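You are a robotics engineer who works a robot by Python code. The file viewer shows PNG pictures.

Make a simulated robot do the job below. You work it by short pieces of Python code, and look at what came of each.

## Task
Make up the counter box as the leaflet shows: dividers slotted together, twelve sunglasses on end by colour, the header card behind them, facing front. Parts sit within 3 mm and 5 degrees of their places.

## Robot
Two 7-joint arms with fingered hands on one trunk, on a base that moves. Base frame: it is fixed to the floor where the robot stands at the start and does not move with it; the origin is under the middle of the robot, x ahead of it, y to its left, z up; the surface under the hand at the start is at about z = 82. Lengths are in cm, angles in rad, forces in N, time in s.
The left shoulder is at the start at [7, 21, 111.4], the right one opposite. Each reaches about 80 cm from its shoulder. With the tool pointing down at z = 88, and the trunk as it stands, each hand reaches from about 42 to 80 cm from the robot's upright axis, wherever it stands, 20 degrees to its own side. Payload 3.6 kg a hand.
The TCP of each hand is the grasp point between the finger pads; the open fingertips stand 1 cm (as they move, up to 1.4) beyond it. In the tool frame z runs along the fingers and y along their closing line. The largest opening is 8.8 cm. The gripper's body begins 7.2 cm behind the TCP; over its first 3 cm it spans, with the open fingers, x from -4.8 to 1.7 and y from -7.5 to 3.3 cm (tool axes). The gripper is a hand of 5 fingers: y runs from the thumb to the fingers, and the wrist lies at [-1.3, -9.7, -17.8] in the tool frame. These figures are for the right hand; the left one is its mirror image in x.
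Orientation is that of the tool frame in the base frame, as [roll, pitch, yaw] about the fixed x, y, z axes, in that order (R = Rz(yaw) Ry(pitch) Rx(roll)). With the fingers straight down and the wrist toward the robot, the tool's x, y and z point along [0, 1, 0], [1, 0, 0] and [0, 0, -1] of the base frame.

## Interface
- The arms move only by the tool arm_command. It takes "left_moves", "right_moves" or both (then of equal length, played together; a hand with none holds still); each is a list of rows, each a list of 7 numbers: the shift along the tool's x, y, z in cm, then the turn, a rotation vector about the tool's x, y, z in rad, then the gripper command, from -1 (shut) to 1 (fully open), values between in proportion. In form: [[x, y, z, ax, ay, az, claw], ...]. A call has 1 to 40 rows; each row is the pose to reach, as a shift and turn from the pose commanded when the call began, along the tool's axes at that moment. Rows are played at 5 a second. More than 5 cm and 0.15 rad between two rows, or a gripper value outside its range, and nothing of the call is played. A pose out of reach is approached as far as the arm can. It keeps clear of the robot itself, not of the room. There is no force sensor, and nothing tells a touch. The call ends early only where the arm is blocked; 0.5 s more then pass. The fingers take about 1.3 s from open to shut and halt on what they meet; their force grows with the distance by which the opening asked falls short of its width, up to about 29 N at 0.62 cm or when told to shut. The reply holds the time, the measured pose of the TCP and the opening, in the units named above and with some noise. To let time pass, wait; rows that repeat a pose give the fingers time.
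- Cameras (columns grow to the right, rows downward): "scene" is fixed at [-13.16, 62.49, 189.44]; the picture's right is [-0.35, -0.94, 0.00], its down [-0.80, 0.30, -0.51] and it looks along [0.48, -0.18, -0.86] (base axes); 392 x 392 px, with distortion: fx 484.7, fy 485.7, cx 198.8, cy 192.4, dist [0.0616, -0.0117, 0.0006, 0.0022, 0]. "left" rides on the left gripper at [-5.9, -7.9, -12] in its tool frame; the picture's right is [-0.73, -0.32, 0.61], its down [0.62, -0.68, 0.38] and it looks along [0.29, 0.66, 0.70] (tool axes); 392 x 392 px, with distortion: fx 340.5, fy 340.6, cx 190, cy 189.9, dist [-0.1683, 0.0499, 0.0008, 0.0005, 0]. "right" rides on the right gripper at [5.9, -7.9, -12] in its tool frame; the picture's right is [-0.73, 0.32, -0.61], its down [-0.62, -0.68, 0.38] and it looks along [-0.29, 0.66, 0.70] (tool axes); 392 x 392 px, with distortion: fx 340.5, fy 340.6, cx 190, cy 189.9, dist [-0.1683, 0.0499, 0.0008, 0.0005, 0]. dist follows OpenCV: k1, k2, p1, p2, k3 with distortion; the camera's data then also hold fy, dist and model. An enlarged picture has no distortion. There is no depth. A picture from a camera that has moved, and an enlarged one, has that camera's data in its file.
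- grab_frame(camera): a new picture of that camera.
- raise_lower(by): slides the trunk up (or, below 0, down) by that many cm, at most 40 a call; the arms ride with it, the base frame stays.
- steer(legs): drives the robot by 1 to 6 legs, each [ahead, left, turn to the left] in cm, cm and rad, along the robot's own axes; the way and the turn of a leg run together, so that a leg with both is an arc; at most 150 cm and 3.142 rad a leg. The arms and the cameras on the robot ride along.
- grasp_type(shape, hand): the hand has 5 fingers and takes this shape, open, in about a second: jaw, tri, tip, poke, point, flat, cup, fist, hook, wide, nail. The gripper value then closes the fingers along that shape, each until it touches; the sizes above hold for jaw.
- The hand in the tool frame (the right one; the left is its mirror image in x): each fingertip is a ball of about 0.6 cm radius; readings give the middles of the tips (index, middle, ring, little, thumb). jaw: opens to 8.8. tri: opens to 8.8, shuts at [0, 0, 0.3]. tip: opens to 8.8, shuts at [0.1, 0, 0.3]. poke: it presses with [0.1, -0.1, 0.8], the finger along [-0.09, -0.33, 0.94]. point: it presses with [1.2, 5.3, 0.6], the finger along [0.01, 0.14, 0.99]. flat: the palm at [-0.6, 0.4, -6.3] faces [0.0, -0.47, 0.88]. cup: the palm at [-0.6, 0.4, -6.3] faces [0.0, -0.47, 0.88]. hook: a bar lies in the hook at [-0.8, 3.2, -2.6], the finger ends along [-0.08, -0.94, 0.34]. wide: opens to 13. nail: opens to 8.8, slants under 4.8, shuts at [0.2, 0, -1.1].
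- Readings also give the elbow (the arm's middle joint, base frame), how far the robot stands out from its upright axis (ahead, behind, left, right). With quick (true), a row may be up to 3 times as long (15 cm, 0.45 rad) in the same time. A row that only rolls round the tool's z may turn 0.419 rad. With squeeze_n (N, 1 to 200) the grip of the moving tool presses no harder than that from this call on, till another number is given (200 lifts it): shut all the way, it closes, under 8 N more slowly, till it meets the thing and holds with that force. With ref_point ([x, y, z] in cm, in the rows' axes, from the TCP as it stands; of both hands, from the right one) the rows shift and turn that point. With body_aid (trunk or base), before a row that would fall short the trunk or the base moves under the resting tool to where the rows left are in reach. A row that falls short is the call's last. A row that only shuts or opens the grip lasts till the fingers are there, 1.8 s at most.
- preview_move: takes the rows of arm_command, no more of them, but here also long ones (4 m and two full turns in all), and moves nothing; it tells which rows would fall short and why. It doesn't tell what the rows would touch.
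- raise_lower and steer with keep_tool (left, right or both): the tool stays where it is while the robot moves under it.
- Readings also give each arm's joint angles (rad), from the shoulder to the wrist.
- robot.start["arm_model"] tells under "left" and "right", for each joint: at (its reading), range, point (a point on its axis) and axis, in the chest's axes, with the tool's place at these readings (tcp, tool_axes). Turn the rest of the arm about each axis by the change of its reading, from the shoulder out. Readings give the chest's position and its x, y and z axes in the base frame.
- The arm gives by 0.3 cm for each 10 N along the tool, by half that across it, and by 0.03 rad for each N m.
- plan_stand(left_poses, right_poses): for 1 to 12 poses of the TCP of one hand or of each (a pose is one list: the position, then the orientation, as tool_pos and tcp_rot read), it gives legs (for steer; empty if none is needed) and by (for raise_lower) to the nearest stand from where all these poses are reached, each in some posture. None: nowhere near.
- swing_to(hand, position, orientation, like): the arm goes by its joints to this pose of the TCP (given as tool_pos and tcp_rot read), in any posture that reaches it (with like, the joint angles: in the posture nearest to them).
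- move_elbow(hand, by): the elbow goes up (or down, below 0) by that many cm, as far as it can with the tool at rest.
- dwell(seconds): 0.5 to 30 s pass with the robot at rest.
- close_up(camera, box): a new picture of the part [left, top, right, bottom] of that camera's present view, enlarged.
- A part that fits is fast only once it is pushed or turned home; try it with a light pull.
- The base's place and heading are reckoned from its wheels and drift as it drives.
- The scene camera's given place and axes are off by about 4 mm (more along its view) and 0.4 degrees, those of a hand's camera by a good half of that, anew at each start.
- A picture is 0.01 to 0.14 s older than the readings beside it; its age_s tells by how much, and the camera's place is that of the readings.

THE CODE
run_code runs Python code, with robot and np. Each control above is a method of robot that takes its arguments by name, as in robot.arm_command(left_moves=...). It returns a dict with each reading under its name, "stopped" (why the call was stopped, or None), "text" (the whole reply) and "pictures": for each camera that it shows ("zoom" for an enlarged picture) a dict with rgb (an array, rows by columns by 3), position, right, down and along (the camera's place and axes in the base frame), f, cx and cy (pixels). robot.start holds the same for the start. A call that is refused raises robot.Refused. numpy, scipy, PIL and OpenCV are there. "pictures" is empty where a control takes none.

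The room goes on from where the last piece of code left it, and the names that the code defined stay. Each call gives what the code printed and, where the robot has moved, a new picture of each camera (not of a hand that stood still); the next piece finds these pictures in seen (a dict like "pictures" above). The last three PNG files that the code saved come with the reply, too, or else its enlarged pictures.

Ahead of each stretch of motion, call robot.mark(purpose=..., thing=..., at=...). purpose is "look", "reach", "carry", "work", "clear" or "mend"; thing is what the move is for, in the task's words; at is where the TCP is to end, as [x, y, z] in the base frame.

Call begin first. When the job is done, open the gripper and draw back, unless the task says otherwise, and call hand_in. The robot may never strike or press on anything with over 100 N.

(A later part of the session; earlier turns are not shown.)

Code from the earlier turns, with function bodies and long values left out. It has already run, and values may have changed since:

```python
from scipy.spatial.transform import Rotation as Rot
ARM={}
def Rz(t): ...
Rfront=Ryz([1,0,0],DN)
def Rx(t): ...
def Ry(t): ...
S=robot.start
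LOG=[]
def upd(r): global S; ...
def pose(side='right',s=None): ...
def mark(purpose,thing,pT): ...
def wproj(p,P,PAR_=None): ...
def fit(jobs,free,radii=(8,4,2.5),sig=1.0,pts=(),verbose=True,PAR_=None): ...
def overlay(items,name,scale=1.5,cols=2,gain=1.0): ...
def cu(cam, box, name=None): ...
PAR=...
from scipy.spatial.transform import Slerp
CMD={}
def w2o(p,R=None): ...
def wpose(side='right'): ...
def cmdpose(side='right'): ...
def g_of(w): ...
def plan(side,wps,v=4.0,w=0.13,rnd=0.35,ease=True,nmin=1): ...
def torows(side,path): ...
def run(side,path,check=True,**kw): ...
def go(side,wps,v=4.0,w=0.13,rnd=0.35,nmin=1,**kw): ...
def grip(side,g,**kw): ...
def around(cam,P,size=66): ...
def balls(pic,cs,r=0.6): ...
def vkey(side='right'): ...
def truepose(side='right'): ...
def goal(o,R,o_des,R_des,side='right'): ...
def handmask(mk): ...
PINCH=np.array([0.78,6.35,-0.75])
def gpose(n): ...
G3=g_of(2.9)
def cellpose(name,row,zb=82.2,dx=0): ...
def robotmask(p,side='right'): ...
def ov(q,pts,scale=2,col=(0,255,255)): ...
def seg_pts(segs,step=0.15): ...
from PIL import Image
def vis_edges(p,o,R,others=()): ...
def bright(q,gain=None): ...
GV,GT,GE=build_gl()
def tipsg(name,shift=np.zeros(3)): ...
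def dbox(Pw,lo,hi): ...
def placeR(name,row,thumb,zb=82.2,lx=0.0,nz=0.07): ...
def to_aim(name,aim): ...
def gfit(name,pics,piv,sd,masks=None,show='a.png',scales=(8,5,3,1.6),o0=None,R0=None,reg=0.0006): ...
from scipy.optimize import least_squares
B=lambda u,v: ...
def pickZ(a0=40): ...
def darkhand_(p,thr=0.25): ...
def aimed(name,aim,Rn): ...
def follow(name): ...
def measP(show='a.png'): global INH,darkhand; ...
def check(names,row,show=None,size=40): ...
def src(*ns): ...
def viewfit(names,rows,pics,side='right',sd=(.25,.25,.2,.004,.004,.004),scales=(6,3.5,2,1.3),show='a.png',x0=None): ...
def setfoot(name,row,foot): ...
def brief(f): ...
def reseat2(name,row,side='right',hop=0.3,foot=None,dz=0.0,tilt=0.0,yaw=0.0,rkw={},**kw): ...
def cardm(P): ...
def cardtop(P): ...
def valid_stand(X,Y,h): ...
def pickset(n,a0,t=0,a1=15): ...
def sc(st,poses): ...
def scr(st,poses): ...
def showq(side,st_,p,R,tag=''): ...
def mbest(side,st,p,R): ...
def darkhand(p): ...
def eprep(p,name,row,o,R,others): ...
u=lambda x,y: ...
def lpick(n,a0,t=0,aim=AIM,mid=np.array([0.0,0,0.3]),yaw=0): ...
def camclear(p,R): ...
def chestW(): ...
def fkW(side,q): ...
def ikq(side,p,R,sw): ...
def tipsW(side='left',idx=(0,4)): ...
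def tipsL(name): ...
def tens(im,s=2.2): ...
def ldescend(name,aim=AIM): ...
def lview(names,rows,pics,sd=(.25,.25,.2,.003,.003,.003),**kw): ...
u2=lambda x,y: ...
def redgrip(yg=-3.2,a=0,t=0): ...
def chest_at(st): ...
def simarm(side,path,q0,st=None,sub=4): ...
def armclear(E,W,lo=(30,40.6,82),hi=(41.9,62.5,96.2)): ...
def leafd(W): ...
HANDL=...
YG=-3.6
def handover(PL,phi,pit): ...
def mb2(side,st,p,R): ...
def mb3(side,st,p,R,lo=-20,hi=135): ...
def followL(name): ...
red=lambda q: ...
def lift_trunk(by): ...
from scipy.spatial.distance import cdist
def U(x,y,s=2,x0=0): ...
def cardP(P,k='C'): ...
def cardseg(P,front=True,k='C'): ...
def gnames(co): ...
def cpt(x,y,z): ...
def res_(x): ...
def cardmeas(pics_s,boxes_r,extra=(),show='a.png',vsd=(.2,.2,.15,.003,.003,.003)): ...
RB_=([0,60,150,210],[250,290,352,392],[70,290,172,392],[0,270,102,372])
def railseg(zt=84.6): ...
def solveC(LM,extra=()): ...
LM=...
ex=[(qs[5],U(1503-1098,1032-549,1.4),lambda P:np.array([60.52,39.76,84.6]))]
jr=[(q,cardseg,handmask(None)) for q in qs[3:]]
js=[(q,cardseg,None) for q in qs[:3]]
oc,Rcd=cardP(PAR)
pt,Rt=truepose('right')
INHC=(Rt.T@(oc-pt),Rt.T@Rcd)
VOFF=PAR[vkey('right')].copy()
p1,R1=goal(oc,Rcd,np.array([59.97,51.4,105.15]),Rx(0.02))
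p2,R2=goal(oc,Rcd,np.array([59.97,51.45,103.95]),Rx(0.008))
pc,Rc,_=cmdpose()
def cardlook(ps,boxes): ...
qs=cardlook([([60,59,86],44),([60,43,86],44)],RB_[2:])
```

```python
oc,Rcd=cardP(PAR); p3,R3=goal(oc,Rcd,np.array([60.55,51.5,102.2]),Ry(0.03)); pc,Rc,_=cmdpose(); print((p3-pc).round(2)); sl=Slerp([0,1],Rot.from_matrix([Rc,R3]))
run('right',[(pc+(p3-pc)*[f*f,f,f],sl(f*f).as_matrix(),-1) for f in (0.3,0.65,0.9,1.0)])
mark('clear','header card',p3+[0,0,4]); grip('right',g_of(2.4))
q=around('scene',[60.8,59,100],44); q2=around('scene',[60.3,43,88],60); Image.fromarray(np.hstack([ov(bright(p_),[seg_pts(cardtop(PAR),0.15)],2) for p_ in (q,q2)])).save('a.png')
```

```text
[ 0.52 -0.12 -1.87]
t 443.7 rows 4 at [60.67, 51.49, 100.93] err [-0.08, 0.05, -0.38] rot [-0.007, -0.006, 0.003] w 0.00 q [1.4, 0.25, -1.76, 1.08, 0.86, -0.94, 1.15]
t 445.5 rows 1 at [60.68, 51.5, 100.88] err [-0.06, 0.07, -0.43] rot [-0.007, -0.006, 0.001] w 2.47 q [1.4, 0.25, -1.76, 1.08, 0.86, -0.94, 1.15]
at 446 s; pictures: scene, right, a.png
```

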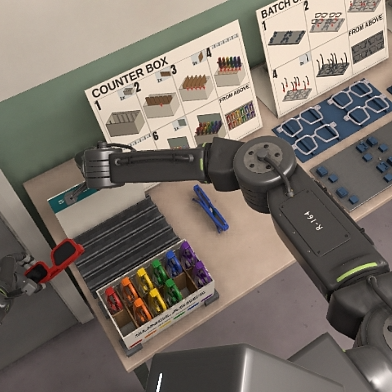

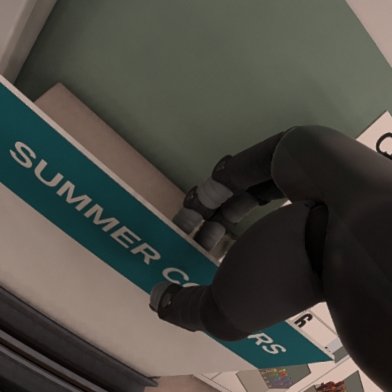

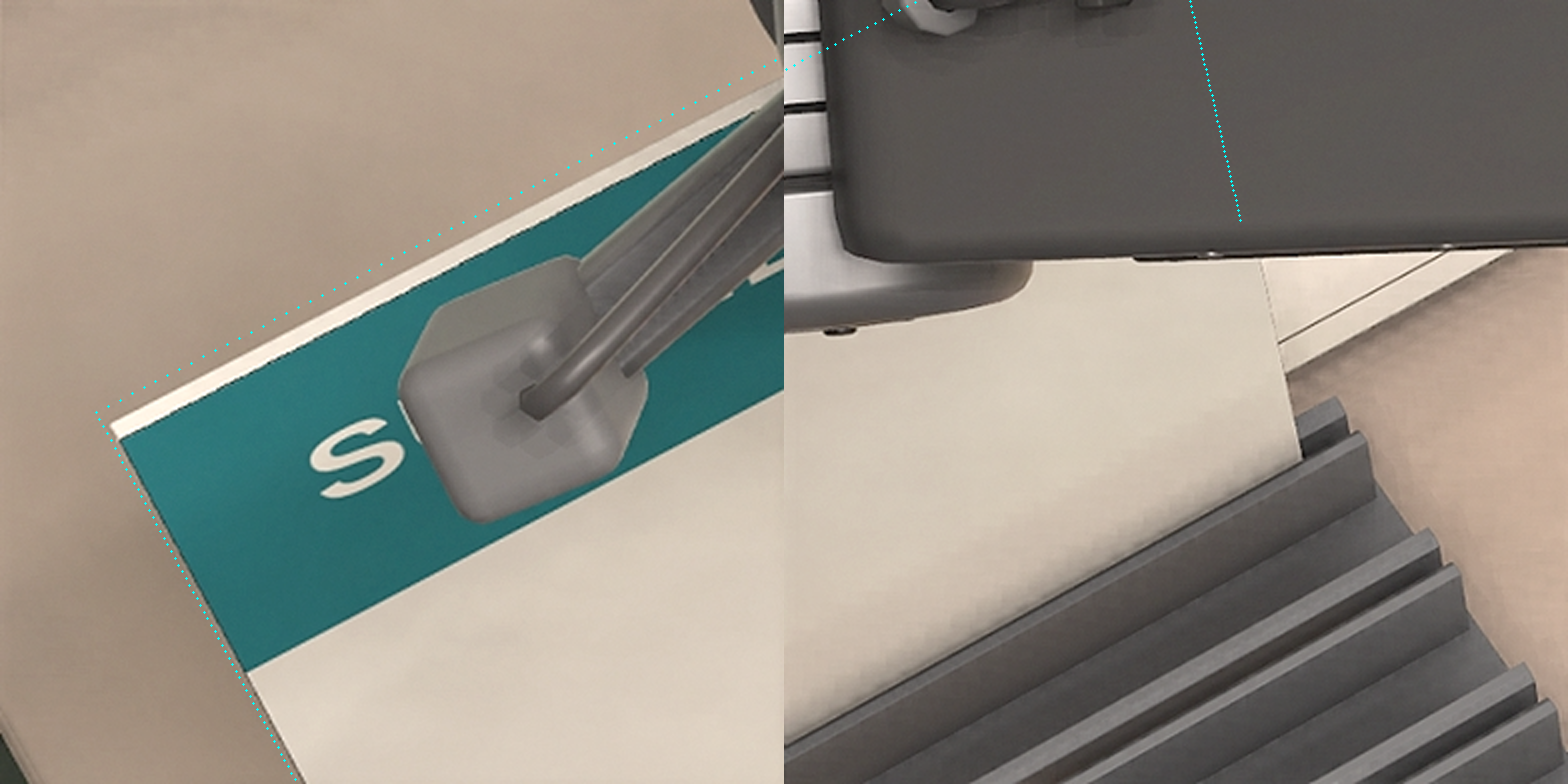

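```python
VL=vkey('left'); PAR[VL]=np.zeros(6); followL('redB'); o,Rg=gpose('redB')
lq=[around('left',o+Rg@[0.3,-3.0,-2],150),around('left',o+Rg@[0.3,3.6,-2],150)]
gfit('redB',lq,[0.3,YG,-2],[.1,.1,.1,.03,.03,.03],show=None,scales=(6,3,1.6)); o,Rg=gpose('redB'); pt,Rt=truepose('left'); INHL=(Rt.T@(o-pt),Rt.T@Rg)
sq=around('scene',o+Rg@[0.3,1.5,-2],72); sq['_rm']=robotmask(sq,'left')
gfit('redB',[sq],[0.3,YG,-2],[.4,.4,.08,.006,.006,.01],show='a.png',scales=(8,5,3,1.6)); o2,_=gpose('redB'); PAR[VL][:3]=o2-o; VOL=PAR[VL].copy(); print('left view',VOL.round(2))
def hinge_pose(o,Rg,aim=(0.72,6.48,-0.70),lx=0.08):
    n=np.array([0,0.997,0.075]); l=np.array([lx,0,-1.0]); l-=n*(l@n); l/=np.linalg.norm(l); RR=Rg@np.c_[n,l,np.cross(n,l)].T
    return o+Rg@np.array(aim)-RR@[0,-0.05,0.27],RR
for PL,phi,pit in (((49,60,98),-90,68),((49,60,98),-80,62),((49,61,98),-75,68),((49,61,98),-85,60)):
    _,_,_,oH,RgH=handover(PL,phi,pit); pR,RR=hinge_pose(oH,RgH); pc,Rc,g=cmdpose(); sl=Slerp([0,1],Rot.from_matrix([Rc,RR]))
    seq=[(pc+[0,0,4.5],Rc,0),(np.array([53,46,107.]),sl(0.55).as_matrix(),0),(pR-RR[:,2]*5,RR,0),(pR,RR,0),(pR-RR[:,2]*3+[0,0,5],RR,0),(np.array([36,56,108.]),placeR('redB','front','lens',94,lx=0.08)[1],0),(placeR('redB','front','lens',82.2,lx=0.08)+(0,))]
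    print(PL,phi,pit,pR.round(1))
    for q_,E_,W_,e_ in simarm('right',seq,S['right_joint angles']): print('    ',q_.round(2),E_.round(0),round(e_,2),'m %.2f'%np.minimum(q_-ARM['right']['rng'][:,0],ARM['right']['rng'][:,1]-q_).min())
```

```text
redB [ 45.72  67.55 101.51] normal [-0.01 -0.37 -0.93] long [-0.01 -0.93  0.37] score 0.60
  redB [ 45.82  67.57 101.53] normal [-0.01 -0.38 -0.93] long [-0.01 -0.93  0.38] score 0.62
left view [0.1  0.02 0.03 0.   0.   0.  ]
(49, 60, 98) -90 68 [ 47.7  50.2 101.3]
     [ 1.48  0.28 -1.73  1.13  0.94 -1.01  1.1 ] [ 29.  31. 129.] 0.0 m 0.41
     [ 1.4   0.58 -1.49  1.35  1.35 -1.28  1.69] [ 26.  23. 128.] 0.0 m 0.13
     [ 1.17  0.79 -1.37  1.54  1.63 -1.13  2.27] [ 21.  17. 124.] 0.0 m 0.28
     [ 1.15  0.68 -1.4   1.49  1.56 -1.09  2.34] [ 23.  20. 122.] 0.0 m 0.33
     [ 1.24  0.77 -1.35  1.58  1.64 -1.2   2.35] [ 22.  18. 125.] 0.0 m 0.22
     [ 1.72  1.58 -2.56  2.48  2.86  0.03  2.99] [  1.   7. 130.] 19.03 m 0.00
     [ 1.38  1.49 -2.56  2.48  2.86  0.13  2.99] [  3.   7. 129.] 26.92 m 0.00
(49, 60, 98) -80 62 [ 49.3  50.5 102.3]
     [ 1.48  0.28 -1.73  1.13  0.94 -1.01  1.1 ] [ 29.  31. 129.] 0.0 m 0.41
     [ 1.43  0.54 -1.52  1.33  1.33 -1.32  1.61] [ 27.  24. 128.] 0.0 m 0.10
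     [ 1.27  0.66 -1.39  1.35  1.63 -1.3   2.08] [ 24.  21. 125.] 0.0 m 0.12
     [ 1.23  0.57 -1.42  1.33  1.58 -1.23  2.14] [ 25.  23. 124.] 0.0 m 0.18
     [ 1.33  0.64 -1.37  1.39  1.65 -1.35  2.15] [ 25.  21. 127.] 0.0 m 0.06
     [ 1.16  0.66 -1.28  1.85  1.67 -1.08 -0.51] [ 23.  20. 123.] 0.0 m 0.34
     [ 0.97  0.53 -1.41  1.7   1.48 -0.88 -0.58] [ 22.  24. 117.] 0.0 m 0.53
(49, 61, 98) -75 68 [ 50.3  51.2 101.3]
     [ 1.48  0.28 -1.73  1.13  0.94 -1.01  1.1 ] [ 29.  31. 129.] 0.0 m 0.41
     [ 1.42  0.53 -1.5   1.27  1.41 -1.31  1.49] [ 27.  24. 128.] 0.0 m 0.10
     [ 1.23  0.57 -1.36  1.13  1.75 -1.3   1.82] [ 25.  23. 124.] 0.0 m 0.11
     [ 1.2   0.5  -1.39  1.15  1.71 -1.23  1.9 ] [ 26.  25. 123.] 0.0 m 0.18
     [ 1.3   0.58 -1.35  1.21  1.76 -1.34  1.92] [ 26.  23. 125.] 0.0 m 0.07
     [ 1.13  0.66 -1.24  1.85  1.65 -1.1  -0.51] [ 23.  20. 122.] 0.0 m 0.31
     [ 0.94  0.53 -1.38  1.7   1.46 -0.91 -0.58] [ 22.  24. 116.] 0.0 m 0.51
(49, 61, 98) -85 60 [ 48.5  51.6 102.6]
     [ 1.48  0.28 -1.73  1.13  0.94 -1.01  1.1 ] [ 29.  31. 129.] 0.0 m 0.41
     [ 1.43  0.55 -1.52  1.36  1.3  -1.32  1.69] [ 27.  23. 128.] 0.0 m 0.09
     [ 1.27  0.68 -1.39  1.48  1.56 -1.29  2.28] [ 24.  20. 125.] 0.0 m 0.13
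     [ 1.24  0.57 -1.42  1.43  1.5  -1.23  2.34] [ 25.  23. 124.] 0.0 m 0.18
     [ 1.33  0.66 -1.37  1.51  1.58 -1.35  2.35] [ 25.  21. 127.] 0.0 m 0.06
     [ 1.17  0.67 -1.3   1.85  1.68 -1.06 -0.51] [ 23.  20. 123.] 0.0 m 0.35
     [ 0.98  0.53 -1.43  1.7   1.49 -0.87 -0.58] [ 23.  24. 117.] 0.0 m 0.55
at 446 s; pictures: a.png
```

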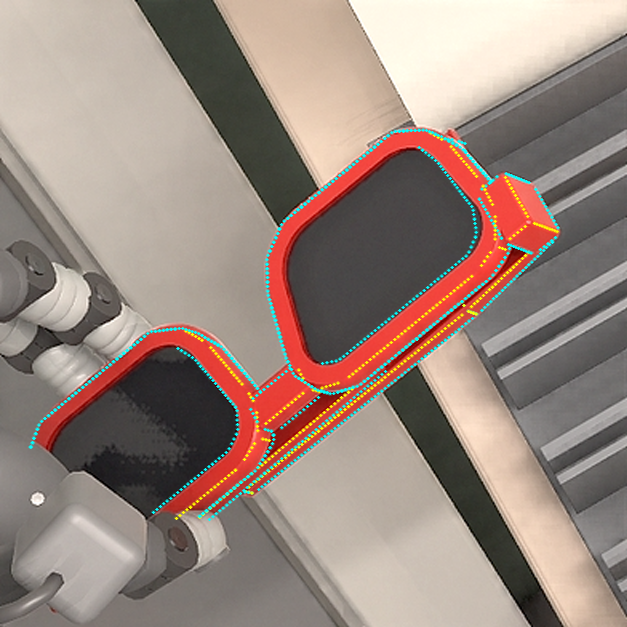

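```python
_,_,_,oH,RgH=handover((49,60,98),-88,70); pR,RR=hinge_pose(oH,RgH); pc,Rc,g=cmdpose()
go('right',[(pc+[0.1,0,2.6],None,None),(pc+[-1.0,-0.6,4.6],None,None)],v=[1.6,1.8])
mark('reach','red sunglasses',pR); upd(robot.grasp_type(shape='tip',hand='right')); CMD['right']=(CMD['right'][0],CMD['right'][1],1.0)
def resample(path,n,start):
    P_=[start]+list(path); t=np.linspace(0,len(path),n+1)[1:]; sl=Slerp(np.arange(len(P_)),Rot.from_matrix([r for _,r,_ in P_]))
    return [(np.array([np.interp(x,np.arange(len(P_)),[p[k] for p,_,_ in P_]) for k in range(3)]),sl(min(x,len(path))).as_matrix(),float(np.interp(x,np.arange(len(P_)),[g for _,_,g in P_]))) for x in t]
def run2(pl,pr_,**kw):
    assert len(pl)==len(pr_)
    a=dict(left_moves=torows('left',pl),right_moves=torows('right',pr_)); t=robot.preview_move(**a)['text']
    if 'every row is in reach' not in t: print('NOT RUN',t[:600]); raise RuntimeError('reach')
    r=upd(robot.arm_command(**a,**kw))
    for side,pth in (('left',pl),('right',pr_)):
        p,R,g=pth[-1]; CMD[side]=(*w2o(p,R),g); pm_,Rm=wpose(side)
        print(side,'t %.1f'%r['clock'],pm_.round(2),'err',(pm_-p).round(2),Rot.from_matrix(Rm@R.T).as_rotvec().round(3).tolist(),'w',r[side+'_width'],np.round(r[side+'_joint angles'],2).tolist())
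        if r.get('stopped') or np.linalg.norm(pm_-p)>1.2: print(r['text'][:700]); CMD[side]=(*pose(side),g)
offR=np.array([-0.15,0.12,-0.35]); pc,Rc,g=cmdpose(); sl=Slerp([0,1],Rot.from_matrix([Rc,RR])); pre_=pR-offR-RR[:,2]*4.5
pathR=plan('right',[([53.5,46.5,106.5],sl(0.5).as_matrix(),G3),(pre_,RR,G3)],v=3,w=0.14)
followL('redB') if False else None
PAR[vkey('left')]=VOL; followL('redB'); o,Rg=gpose('redB'); pl_,Rl_=goal(o,Rg,oH,RgH,'left'); pL=plan('left',[(pl_,Rl_,None)],v=1.6,w=0.05); n=len(pathR); cl=cmdpose('left')
pathL=[cl]*(n-len(pL))+pL if len(pL)<=n else resample(pL,n,cl); print(n,len(pL))
HANDR=HANDL*[-1,1,1]
for (a_,Ra,ga),(b_,Rb,_) in zip(pathR,pathL):
    tipy=(ga+1)*2.2+0.6; Hh=np.vstack([HANDR[:9],[[0,tipy+0.6,0.9],[0,-tipy-0.6,0.9],[0,0,0.9]]])@Ra.T+a_+offR; G_=(GV@INHL[1].T+INHL[0])@Rb.T+b_
    print(a_.round(1),'card %.1f'%dbox(Hh,[59.8,41,82],[61.1,62,102.2]),'pair %.1f'%cdist(Hh,G_).min(),'box %.1f'%dbox(Hh,[30,40.6,82],[41.9,62.5,96.2]),'lbox %.1f'%dbox(np.vstack([G_,HANDL@Rb.T+b_]),[30,40.6,82],[41.9,62.5,96.2]),'lcard %.1f'%dbox(HANDL@Rb.T+b_+Rb[:,1]*1.5,[59.8,41,82],[61.1,62,102.2]))
print([(armclear(E_,W_)) for q_,E_,W_,e_ in simarm('left',pathL,S['left_joint angles'])][-1],robot.preview_move(left_moves=torows('left',pathL+[pathL[-1]]),right_moves=torows('right',pathR+[(pR-offR,RR,G3)]))['text'][:300])
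```

```text
t 447.1 rows 5 at [59.59, 50.88, 105.35] err [-0.16, 0.05, -0.56] rot [-0.008, -0.008, 0.0] w 2.47 q [1.47, 0.33, -1.72, 1.23, 0.88, -1.03, 1.15]
16 9
[ 59.5  50.6 105.9] card 2.5 pair 11.6 box 14.6 lbox 6.5 lcard 11.3
[ 58.7  50.1 106. ] card 2.9 pair 11.7 box 14.5 lbox 6.5 lcard 11.3
[ 57.8  49.5 106.1] card 2.4 pair 11.7 box 14.4 lbox 6.5 lcard 11.3
[ 56.9  48.9 106.2] card 2.0 pair 11.9 box 14.4 lbox 6.5 lcard 11.3
[ 56.1  48.3 106.3] card 1.9 pair 12.1 box 14.4 lbox 6.5 lcard 11.3
[ 55.2  47.7 106.3] card 2.7 pair 12.5 box 14.3 lbox 6.5 lcard 11.3
[ 54.4  47.1 106.4] card 3.9 pair 12.9 box 14.3 lbox 6.5 lcard 11.3
[ 53.5  46.6 106.4] card 4.8 pair 12.9 box 14.1 lbox 6.4 lcard 10.8
[ 52.7  46.4 106. ] card 5.1 pair 11.6 box 13.4 lbox 6.4 lcard 9.7
[ 52.   46.3 105.6] card 5.7 pair 10.2 box 11.7 lbox 6.3 lcard 8.4
[ 51.2  46.2 105.1] card 6.6 pair 8.7 box 10.1 lbox 5.9 lcard 7.3
[ 50.4  46.1 104.6] card 7.8 pair 7.4 box 8.6 lbox 5.7 lcard 6.2
[ 49.7  46.  104.2] card 8.5 pair 6.2 box 7.2 lbox 5.4 lcard 5.3
[ 48.9  45.9 103.7] card 9.6 pair 5.2 box 6.0 lbox 5.4 lcard 4.7
[ 48.2  45.8 103.3] card 10.8 pair 4.1 box 5.1 lbox 5.4 lcard 4.5
[ 48.   45.8 103.1] card 11.2 pair 3.6 box 4.8 lbox 5.5 lcard 4.4
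13.7 every row is in reach
left fingertips at the last pose, as now bent (base frame): [[36.6, 69.7, 98.4], [36.3, 71.0, 97.7], [32.7, 73.9, 102.3], [32.3, 74.8, 102.3], [31.7, 69.0, 98.0]]
right fingertips at the last pose, as now bent (base frame): [[35.8, 58.2, 96.6], [35.1, 56.3, 102.8], [34.0, 55.4,
at 448 s; pictures: scene, right
```

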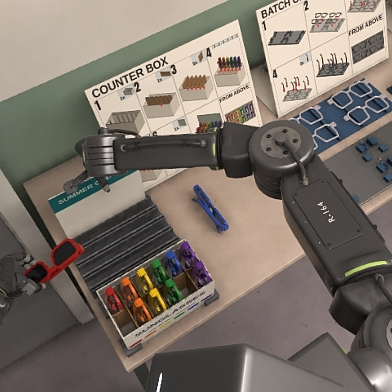

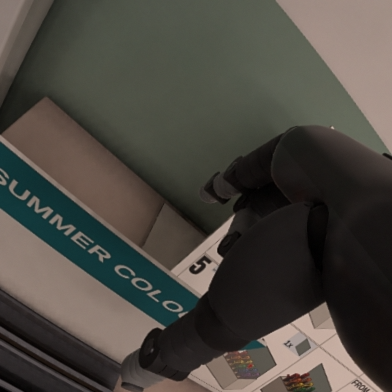

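```python
pathR=plan('right',[([54,46.8,107.6],sl(0.45).as_matrix(),G3),(pre_,RR,G3)],v=3,w=0.14); n=len(pathR); pathL=[cl]*(n-len(pL))+pL
run2(pathL,pathR)
PAR[vkey('left')]=VOL.copy(); followL('redB'); o,Rg=gpose('redB'); o_0=o.copy()
sq=around('scene',o+Rg@[0.3,2,-2],64); sq['_rm']=robotmask(sq,'left')|robotmask(sq,'right')
lq=[around('left',o+Rg@[0.3,-3.0,-2],150),around('left',o+Rg@[0.3,3.6,-2],150)]
gfit('redB',lq,[0.3,YG,-2],[.1,.1,.1,.03,.03,.03],show=None,scales=(6,3,1.6)); o,Rg=gpose('redB'); pt,Rt=truepose('left'); INHL=(Rt.T@(o-pt),Rt.T@Rg)
gfit('redB',[sq],[0.3,YG,-2],[.3,.3,.06,.006,.006,.01],show='b.png',scales=(8,5,3,1.6)); o2,Rg=gpose('redB'); PAR[vkey('left')][:3]+=o2-o; VOL=PAR[vkey('left')].copy(); o=o2
PAR[vkey('right')]=np.zeros(6); rq=[around('right',o+Rg@[0.3,4.8,-2],120),around('right',o+Rg@[0.3,-1,-2],110)]
viewfit(['redB'],[None],rq,side='right',sd=(.35,.35,.35,.003,.003,.003),scales=(10,6,3.5,2,1.3)); tipsg('redB'); print(truepose()[0]-cmdpose()[0])
```

```text
left t 452.7 [49.09 59.9  98.04] err [-0.55 -0.08  0.09] [-0.005, -0.001, 0.003] w 3.66 [1.06, 0.56, -1.48, 1.66, 0.54, -0.85, 1.57]
right t 452.7 [ 47.72  45.75 102.61] err [-0.24 -0.05 -0.54] [-0.003, -0.004, -0.002] w 2.79 [1.16, 0.77, -1.38, 1.48, 1.68, -1.11, 2.17]
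  redB [47.28 56.77 99.34] normal [ 0.02 -0.33 -0.94] long [ 0.04 -0.94  0.33] score 0.56
  redB [47.27 56.63 99.35] normal [ 0.02 -0.34 -0.94] long [ 0.04 -0.94  0.34] score 0.61
  view [ 0.1  -0.03 -0.09  0.    0.   -0.  ] score 0.49 2
  tips [[2.67, 11.16, -0.19], [-1.4, 10.98, -0.19]] normal in tool [0.007, 0.997, 0.083] long in tool [0.09, 0.082, -0.993]
[-0.13 -0.04 -0.61]
at 453 s; pictures: scene, right, left, b.png, a.png
```

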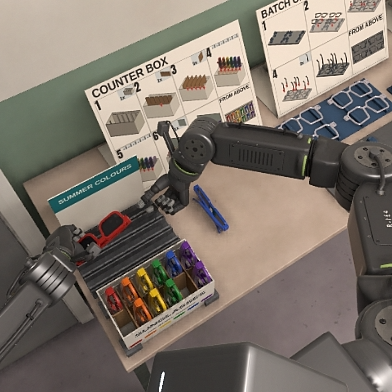

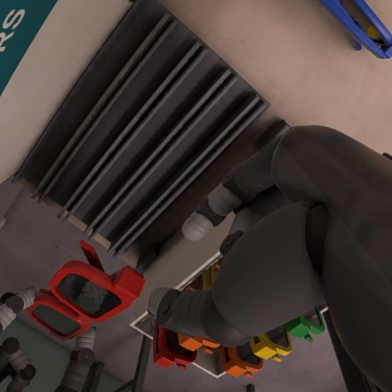

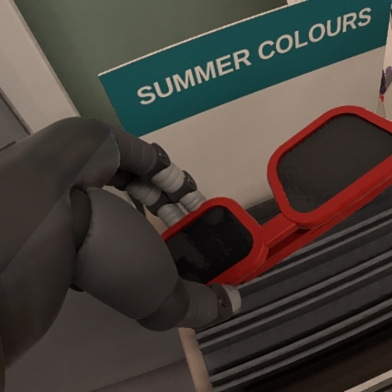

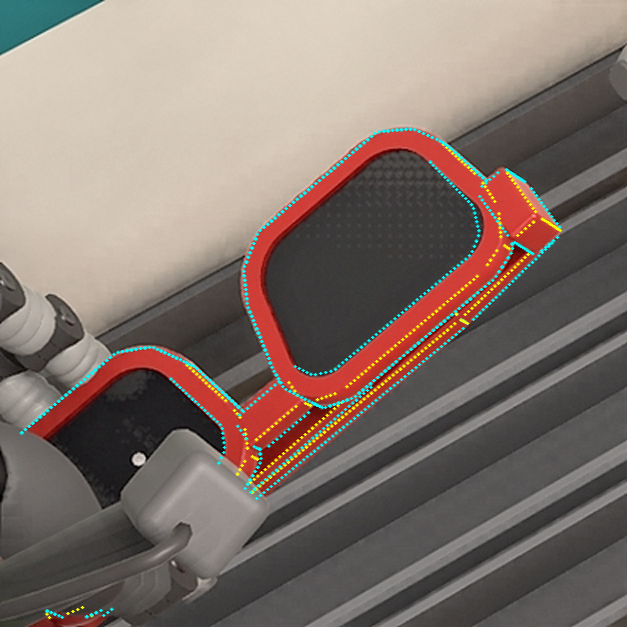

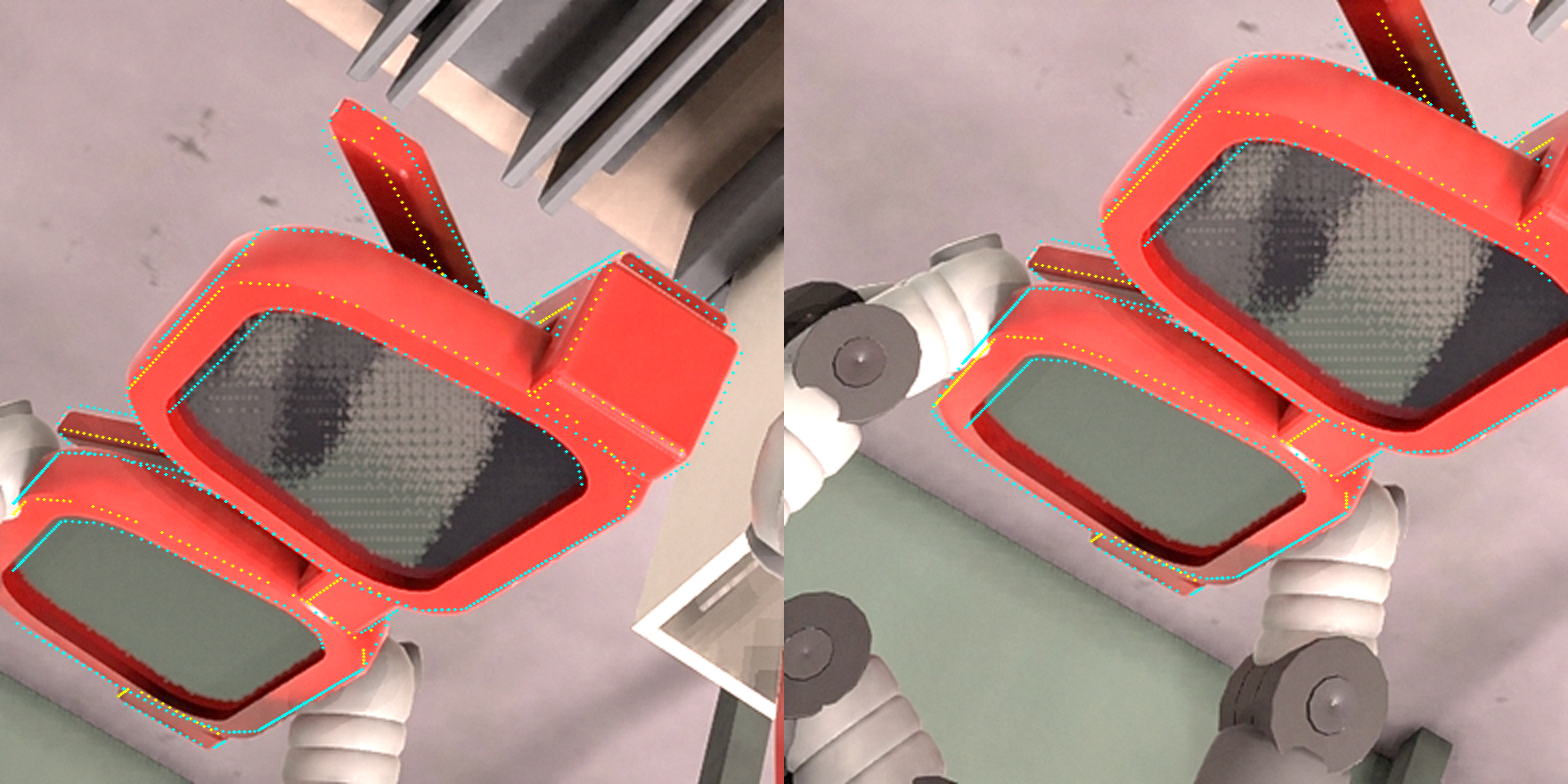

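```python
AIMH=np.array([0.74,6.3,-0.74]); d=to_aim('redB',AIMH); pc,Rc,g=cmdpose(); vo=PAR[vkey('right')].copy(); print(d.round(2))
go('right',[(pc+d-Rc[:,2]*2.2,None,None),(pc+d,None,None)],v=[1.5,1.1]); PAR[vkey('right')]=vo; PAR[vkey('left')]=VOL.copy()
sq=around('scene',o+Rg@[0.3,3.5,-2],50); sq['_rm']=robotmask(sq,'left')|robotmask(sq,'right')
gfit('redB',[sq],[0.3,YG,-2],[.1,.1,.04,.006,.006,.01],show=None,scales=(5,3,1.6)); o,Rg=gpose('redB')
rq=[around('right',o+Rg@[0.3,4.8,-2],140),around('right',o+Rg@[0.3,-1,-2],120)]
viewfit(['redB'],[None],rq,side='right',sd=(.2,.2,.2,.003,.003,.003),scales=(6,3.5,2,1.3),show=None); tipsg('redB'); print(truepose()[0]-cmdpose()[0])
ims=[]
for q in (rq[0],sq): P,T_,K=vis_edges(q,o,Rg); ims.append(ov(bright(q),[seg_pts(balls(q,tipsW('right')),0.1),P@Rg.T+o],2))
Image.fromarray(np.hstack(ims)).save('a.png')
```

```text
[ 0.38  4.48 -1.71]
t 454.5 rows 6 at [48.28, 50.23, 100.85] err [-0.06, -0.04, -0.59] rot [-0.003, -0.003, -0.001] w 2.79 q [1.15, 0.66, -1.42, 1.43, 1.63, -1.05, 2.24]
  redB [47.3  56.63 99.33] normal [ 0.02 -0.34 -0.94] long [ 0.04 -0.94  0.34] score 0.60
  view [-0.02  0.13 -0.01  0.   -0.    0.  ] score 0.47 2
  tips [[2.77, 6.24, -0.83], [-1.3, 6.07, -0.85]] normal in tool [0.01, 0.997, 0.082] long in tool [0.092, 0.081, -0.992]
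[ 0.04  0.1  -0.67]
at 454 s; pictures: scene, right, a.png
```

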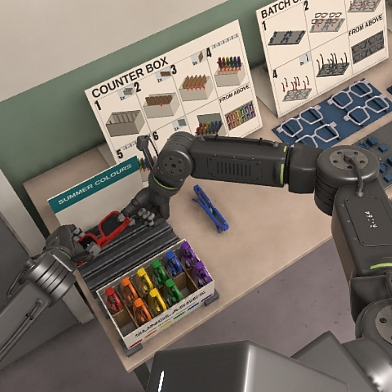

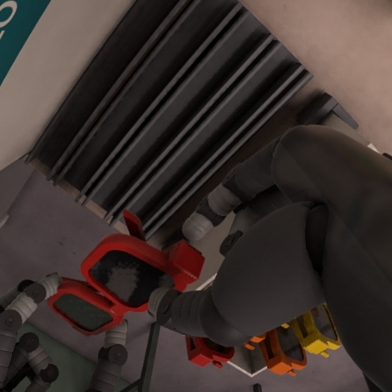

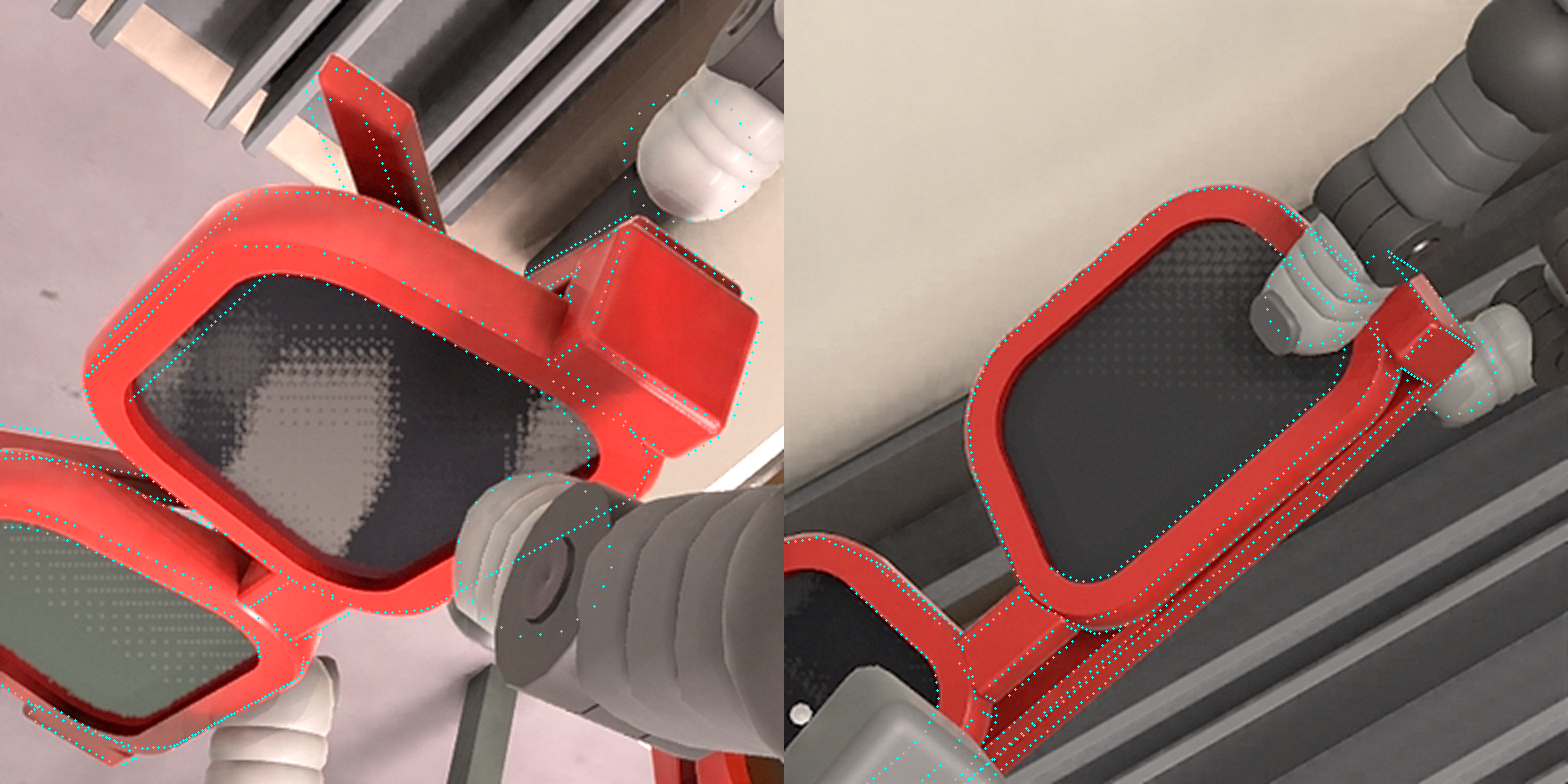

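```python
d=to_aim('redB',np.array([0.78,6.32,-0.74])); pc,Rc,g=cmdpose(); vo=PAR[vkey('right')].copy(); print(d.round(2))
run('right',[(pc+d,Rc,g),(pc+d,Rc,-1)],squeeze_n=11); PAR[vkey('right')]=vo; PAR[vkey('left')]=VOL.copy(); print(np.array(S['right_fingertips'])[[0,4]].tolist())
sq=around('scene',o+Rg@[0.3,3.5,-2],50); sq['_rm']=robotmask(sq,'left')|robotmask(sq,'right')
gfit('redB',[sq],[0.3,YG,-2],[.1,.1,.04,.01,.01,.01],show=None,scales=(5,3,1.6)); o,Rg=gpose('redB')
rq=[around('right',o+Rg@[0.3,4.8,-2],140),around('right',o+Rg@[0.3,-1,-2],120)]
viewfit(['redB'],[None],rq,side='right',sd=(.15,.15,.15,.003,.003,.003),scales=(6,3.5,2,1.3),show=None); tipsg('redB')
ims=[]
for q in (rq[0],sq): P,T_,K=vis_edges(q,o,Rg); ims.append(ov(bright(q),[seg_pts(balls(q,tipsW('right')),0.1),P@Rg.T+o],2))
Image.fromarray(np.hstack(ims)).save('a.png')
```

```text
[-0.1  -0.17  0.01]
t 456.2 rows 2 at [48.04, 50.17, 100.93] err [-0.21, 0.07, -0.53] rot [-0.003, -0.003, -0.001] w 1.30 q [1.15, 0.66, -1.42, 1.43, 1.63, -1.05, 2.24]
[[0.15, 1.06, 0.3], [0.08, -1.37, 0.23]]
  redB [47.21 56.67 99.33] normal [ 0.03 -0.34 -0.94] long [ 0.02 -0.94  0.34] score 0.60
  view [-0.03 -0.29 -0.14  0.01 -0.    0.01] score 0.49 2
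  tips [[1.99, 6.49, -0.86], [-0.44, 6.38, -0.82]] normal in tool [0.012, 0.997, 0.074] long in tool [0.07, 0.073, -0.995]
at 456 s; pictures: scene, right, a.png
```

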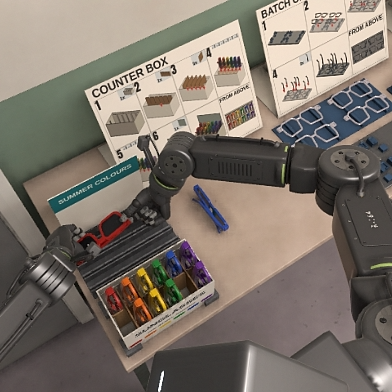

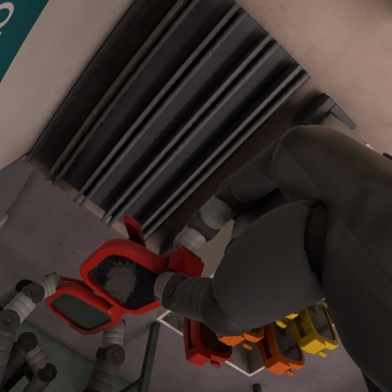

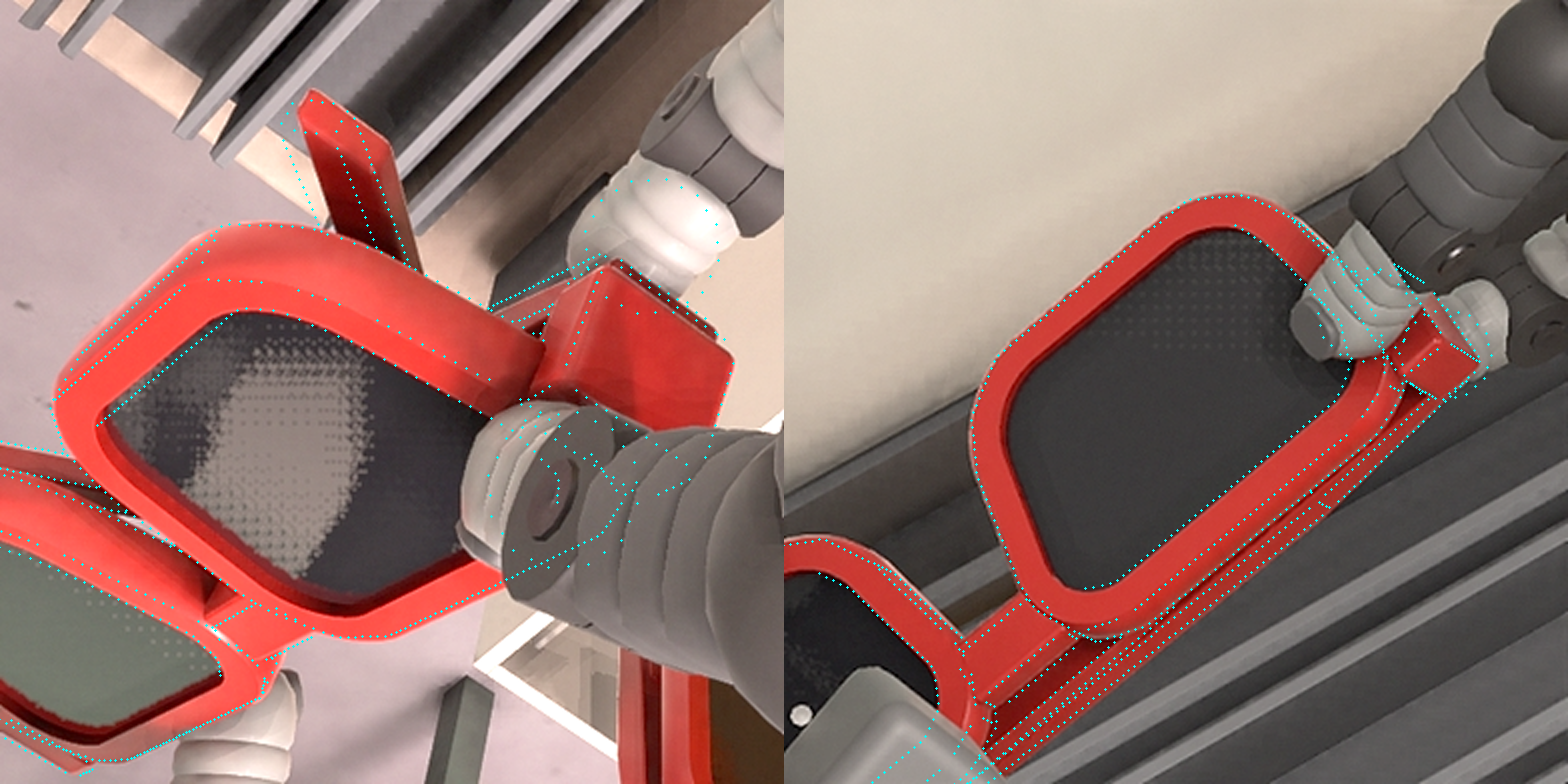

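```python
pt,Rt=truepose(); INH=(Rt.T@(o-pt),Rt.T@Rg); vo=PAR[vkey('right')].copy()
mark('clear','red sunglasses',cmdpose('left')[0]+[-4,14,10]); grip('left',g_of(6.2)); PAR[vkey('right')]=vo
sq=around('scene',o+Rg@[0.3,1.5,-2],70); sq['_rm']=robotmask(sq,'left')|robotmask(sq,'right'); rq=[around('right',o+Rg@[0.3,4.8,-2],140),around('right',o+Rg@[0.3,-1,-2],130)]
gfit('redB',[sq]+rq,PINCH,[.06,.06,.06,.1,.05,.05],show='a.png',scales=(10,6,3,1.6)); tipsg('redB')
```

```text
t 457.7 rows 1 at [49.12, 59.9, 98.07] err [-0.51, -0.09, 0.12] rot [-0.009, -0.0, 0.005] w 6.15 q [1.05, 0.56, -1.48, 1.65, 0.53, -0.85, 1.57]
  redB [47.22 56.62 99.25] normal [ 0.02 -0.36 -0.93] long [ 0.02 -0.93  0.36] score 0.58
  tips [[2.07, 6.41, -0.91], [-0.36, 6.36, -0.86]] normal in tool [0.005, 0.999, 0.048] long in tool [0.065, 0.047, -0.997]
at 458 s; pictures: scene, left, a.png
```

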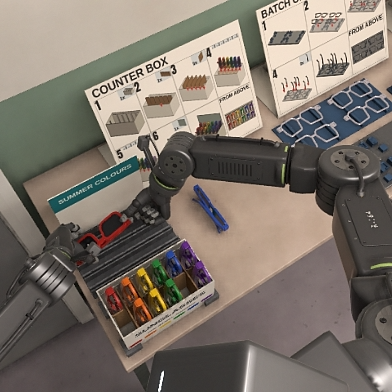

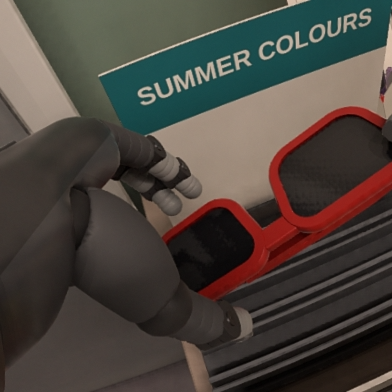

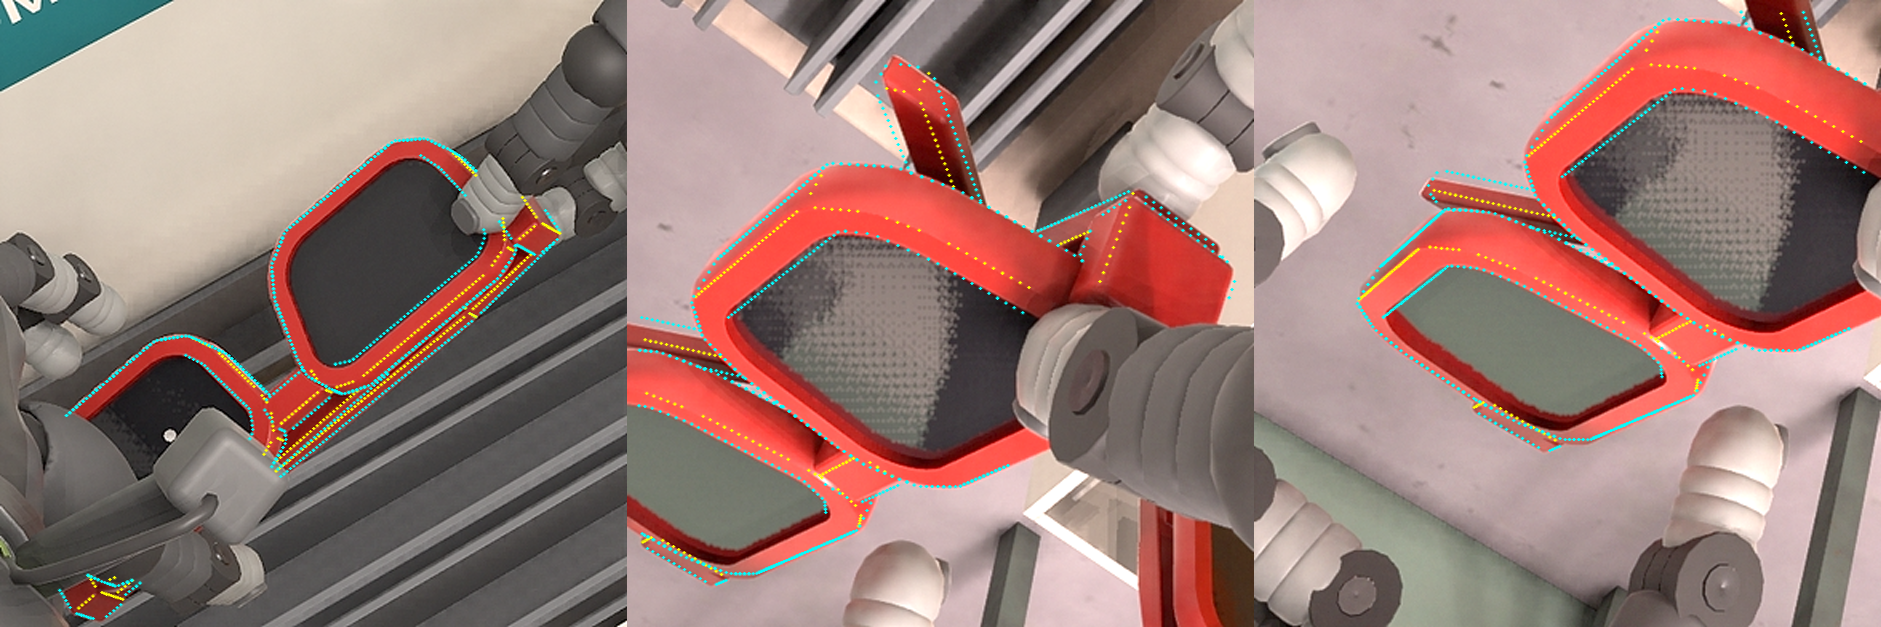

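```python
pt,Rt=truepose(); pc,Rc,_=cmdpose(); offR=np.array([-0.15,0.1,-0.45]); base=np.c_[[1,0,0],[0,0,1],[0,-1,0]]
def toolfor(Rg_,pin): return pin-offR-Rg_@INH[1].T@(INH[0]+INH[1]@PINCH),Rg_@INH[1].T@(Rt.T@Rc)
od,Rd=cellpose('redB','front',93.3); pin_end=od+Rd@PINCH; pin0=pt+Rt@(INH[0]+INH[1]@PINCH)
keys=[((48.5,50.5,104.0),-75,45),((48,52,109),-40,14),((44.5,55,111.3),5,0),((38,59,111.3),60,0),(pin_end+[0.3,0,3.6],90,0)]
wps=[(*toolfor(Rz(np.radians(ph_))@Ry(np.radians(pi_))@base,np.array(p_,float)),None) for p_,ph_,pi_ in keys]+[(*toolfor(Rd,pin_end),None)]
pathR=plan('right',wps,v=[2,2.5,2.5,2.5,2.2,1.3],w=0.135); pathR=[(pc,Rc,-1)]*2+pathR
cl=cmdpose('left'); RLp=Rz(np.radians(-50))@Rx(np.radians(-12))@Rfront
pathL=plan('left',[(cl[0]-cl[1][:,2]*5,None,None),([42,74,106],Slerp([0,1],Rot.from_matrix([cl[1],RLp]))(0.45).as_matrix(),None),([28,81,104],RLp,None)],v=[2.2,3.4,3.4],w=0.12)
n=len(pathR); print(n,len(pathL)); pathL+= [pathL[-1]]*(n-len(pathL)); sR=simarm('right',pathR,S['right_joint angles']); sL=simarm('left',pathL,S['left_joint angles'])
for (a_,Ra,ga),(b_,Rb,_),s1,s2 in zip(pathR,pathL,sR,sL):
    G_=(GV@INH[1].T+INH[0])@Ra.T+a_+offR; Hl=np.vstack([HANDL,[[0,4,0.4],[0,-4,0.4]]])@Rb.T+b_; Hh=HANDR@Ra.T+a_
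    print(a_.round(1),'low %.1f'%G_[:,2].min(),'back %.1f'%dbox(G_,[35.4,40.6,82],[41.9,62.5,96.2]),'front %.1f'%dbox(G_,[29.9,40.6,82],[35.4,58.2,96.2]),'card %.1f'%dbox(np.vstack([G_,Hh]),[59.8,41,82],[61.1,62,102.2]),'left %.1f %.1f'%(cdist(Hl,G_).min(),cdist(Hl,Hh).min()),'lbox %.1f'%dbox(Hl,[30,40.6,82],[41.9,62.5,96.2]),'q6 %.2f q7 %.1f'%(s1[0][5],s1[0][6]),round(s1[3],1),round(s2[3],1))
print(robot.preview_move(left_moves=torows('left',pathL),right_moves=torows('right',pathR))['text'][:200])
```

```text
33 13
[ 48.2  50.1 101.5] low 95.3 back 5.2 front 11.9 card 8.3 left 1.1 10.0 lbox 4.2 q6 -1.07 q7 2.2 0.0 0.0
[ 48.2  50.1 101.5] low 95.3 back 5.2 front 11.9 card 8.3 left 2.5 10.0 lbox 5.3 q6 -1.07 q7 2.2 0.0 0.0
[ 48.3  50.1 101.8] low 95.2 back 5.0 front 11.8 card 8.3 left 4.2 10.7 lbox 6.5 q6 -1.10 q7 2.2 0.0 0.0
[ 48.4  50.1 102.6] low 94.8 back 4.4 front 11.3 card 8.2 left 6.6 13.1 lbox 7.2 q6 -1.19 q7 2.3 0.0 0.0
[ 48.5  50.1 103.4] low 94.5 back 3.9 front 10.7 card 8.2 left 9.1 14.8 lbox 9.1 q6 -1.28 q7 2.3 0.0 0.0
[ 48.6  50.1 104.3] low 94.2 back 3.4 front 10.1 card 8.1 left 12.1 16.9 lbox 11.3 q6 -1.36 q7 2.3 0.0 0.0
[ 48.7  50.2 105.1] low 94.2 back 3.0 front 9.5 card 8.2 left 14.9 19.0 lbox 13.5 q6 -1.41 q7 2.2 0.0 0.0
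[ 48.6  50.5 106. ] low 94.3 back 2.6 front 9.1 card 8.4 left 17.0 20.8 lbox 14.2 q6 -1.41 q7 2.2 0.0 0.0
[ 48.5  50.8 106.8] low 94.5 back 2.3 front 8.8 card 8.8 left 18.8 22.4 lbox 14.6 q6 -1.41 q7 2.2 0.0 0.0
[ 48.4  51.1 107.7] low 94.8 back 2.2 front 8.7 card 9.3 left 21.1 24.3 lbox 15.3 q6 -1.41 q7 2.1 0.0 0.0
[ 48.4  51.3 108.6] low 95.2 back 2.3 front 8.8 card 9.8 left 23.8 25.9 lbox 16.0 q6 -1.41 q7 2.1 0.0 0.0
[ 48.3  51.6 109.4] low 95.7 back 2.5 front 9.0 card 10.4 left 26.5 26.7 lbox 16.8 q6 -1.41 q7 2.1 0.0 0.0
[ 47.9  52.  110. ] low 96.1 back 2.4 front 8.9 card 10.9 left 27.3 26.1 lbox 17.1 q6 -1.39 q7 2.0 0.0 0.0
[ 47.4  52.5 110.4] low 96.4 back 2.2 front 8.7 card 11.5 left 26.6 24.9 lbox 17.1 q6 -1.35 q7 2.0 0.0 0.0
[ 46.8  53.1 110.8] low 96.7 back 2.1 front 8.6 card 12.0 left 25.9 23.9 lbox 17.1 q6 -1.30 q7 1.9 0.0 0.0
[ 46.2  53.6 111.1] low 97.0 back 2.2 front 8.5 card 12.5 left 25.2 23.0 lbox 17.1 q6 -1.25 q7 1.9 0.0 0.0
[ 45.7  54.1 111.5] low 97.4 back 2.3 front 8.5 card 13.1 left 24.4 22.3 lbox 17.1 q6 -1.20 q7 1.8 0.0 0.0
[ 45.1  54.6 111.9] low 97.8 back 2.5 front 8.6 card 13.5 left 23.7 22.0 lbox 17.1 q6 -1.14 q7 1.7 0.0 0.0
[ 44.3  55.2 112.1] low 98.0 back 2.2 front 8.0 card 14.1 left 22.8 22.1 lbox 17.1 q6 -1.06 q7 1.7 0.0 0.0
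[ 43.4  55.7 112.1] low 98.0 back 1.8 front 6.9 card 15.0 left 21.8 22.6 lbox 17.1 q6 -0.97 q7 1.6 0.0 0.0
[ 42.5  56.3 112.1] low 98.0 back 1.8 front 5.8 card 16.0 left 21.0 23.2 lbox 17.1 q6 -0.87 q7 1.4 0.0 0.0
[ 41.6  56.9 112.1] low 98.0 back 1.8 front 4.8 card 17.0 left 20.1 23.9 lbox 17.1 q6 -0.77 q7 1.3 0.0 0.0
[ 40.6  57.5 112.1] low 98.0 back 1.8 front 4.0 card 18.0 left 19.4 23.3 lbox 17.1 q6 -0.66 q7 1.2 0.0 0.0
[ 39.7  58.1 112.1] low 98.0 back 1.8 front 3.3 card 19.0 left 18.5 21.8 lbox 17.1 q6 -0.56 q7 1.0 0.0 0.0
[ 38.8  58.6 112.1] low 98.0 back 1.8 front 2.9 card 20.1 left 17.6 20.3 lbox 17.1 q6 -0.45 q7 0.8 0.0 0.0
[ 37.9  59.1 112. ] low 97.9 back 1.7 front 2.2 card 20.7 left 17.1 18.8 lbox 17.1 q6 -0.36 q7 0.5 0.0 0.0
[ 37.   59.4 111.7] low 97.6 back 1.4 front 1.7 card 21.4 left 16.8 17.6 lbox 17.1 q6 -0.38 q7 0.1 0.0 0.0
[ 36.   59.7 111.4] low 97.3 back 1.1 front 1.5 card 22.1 left 16.7 16.5 lbox 17.1 q6 -0.47 q7 -0.1 0.0 0.0
[ 35.1  60.  111.2] low 97.0 back 0.8 front 1.3 card 23.0 left 16.8 15.5 lbox 17.1 q6 -0.56 q7 -0.4 0.0 0.0
[ 34.6  60.2 110.4] low 96.2 back 0.2 front 1.2 card 23.2 left 16.7 15.0 lbox 17.1 q6 -0.60 q7 -0.5 0.0 0.0
[ 34.5  60.2 109.1] low 95.0 back 0.3 front 1.2 card 22.7 left 16.8 14.9 lbox 17.1 q6 -0.58 q7 -0.5 0.0 0.0
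[ 34.4  60.2 107.9] low 93.7 back 0.3 front 1.2 card 22.3 left 16.8 14.8 lbox 17.1 q6 -0.56 q7 -0.5 0.0 0.0
[ 34.3  60.2 107.4] low 93.3 back 0.4 front 1.2 card 22.1 left 16.8 14.7 lbox 17.1 q6 -0.55 q7 -0.5 0.0 0.0
every row is in reach
left fingertips at the last pose, as now bent (base frame): [[10.7, 82.5, 104.1], [11.5, 83.7, 103.9], [9.6, 88.1, 108.4], [10.2, 89.1, 108.8], [5.2, 87.6, 104.0]]
right fingerti
at 458 s; pictures: scene
```

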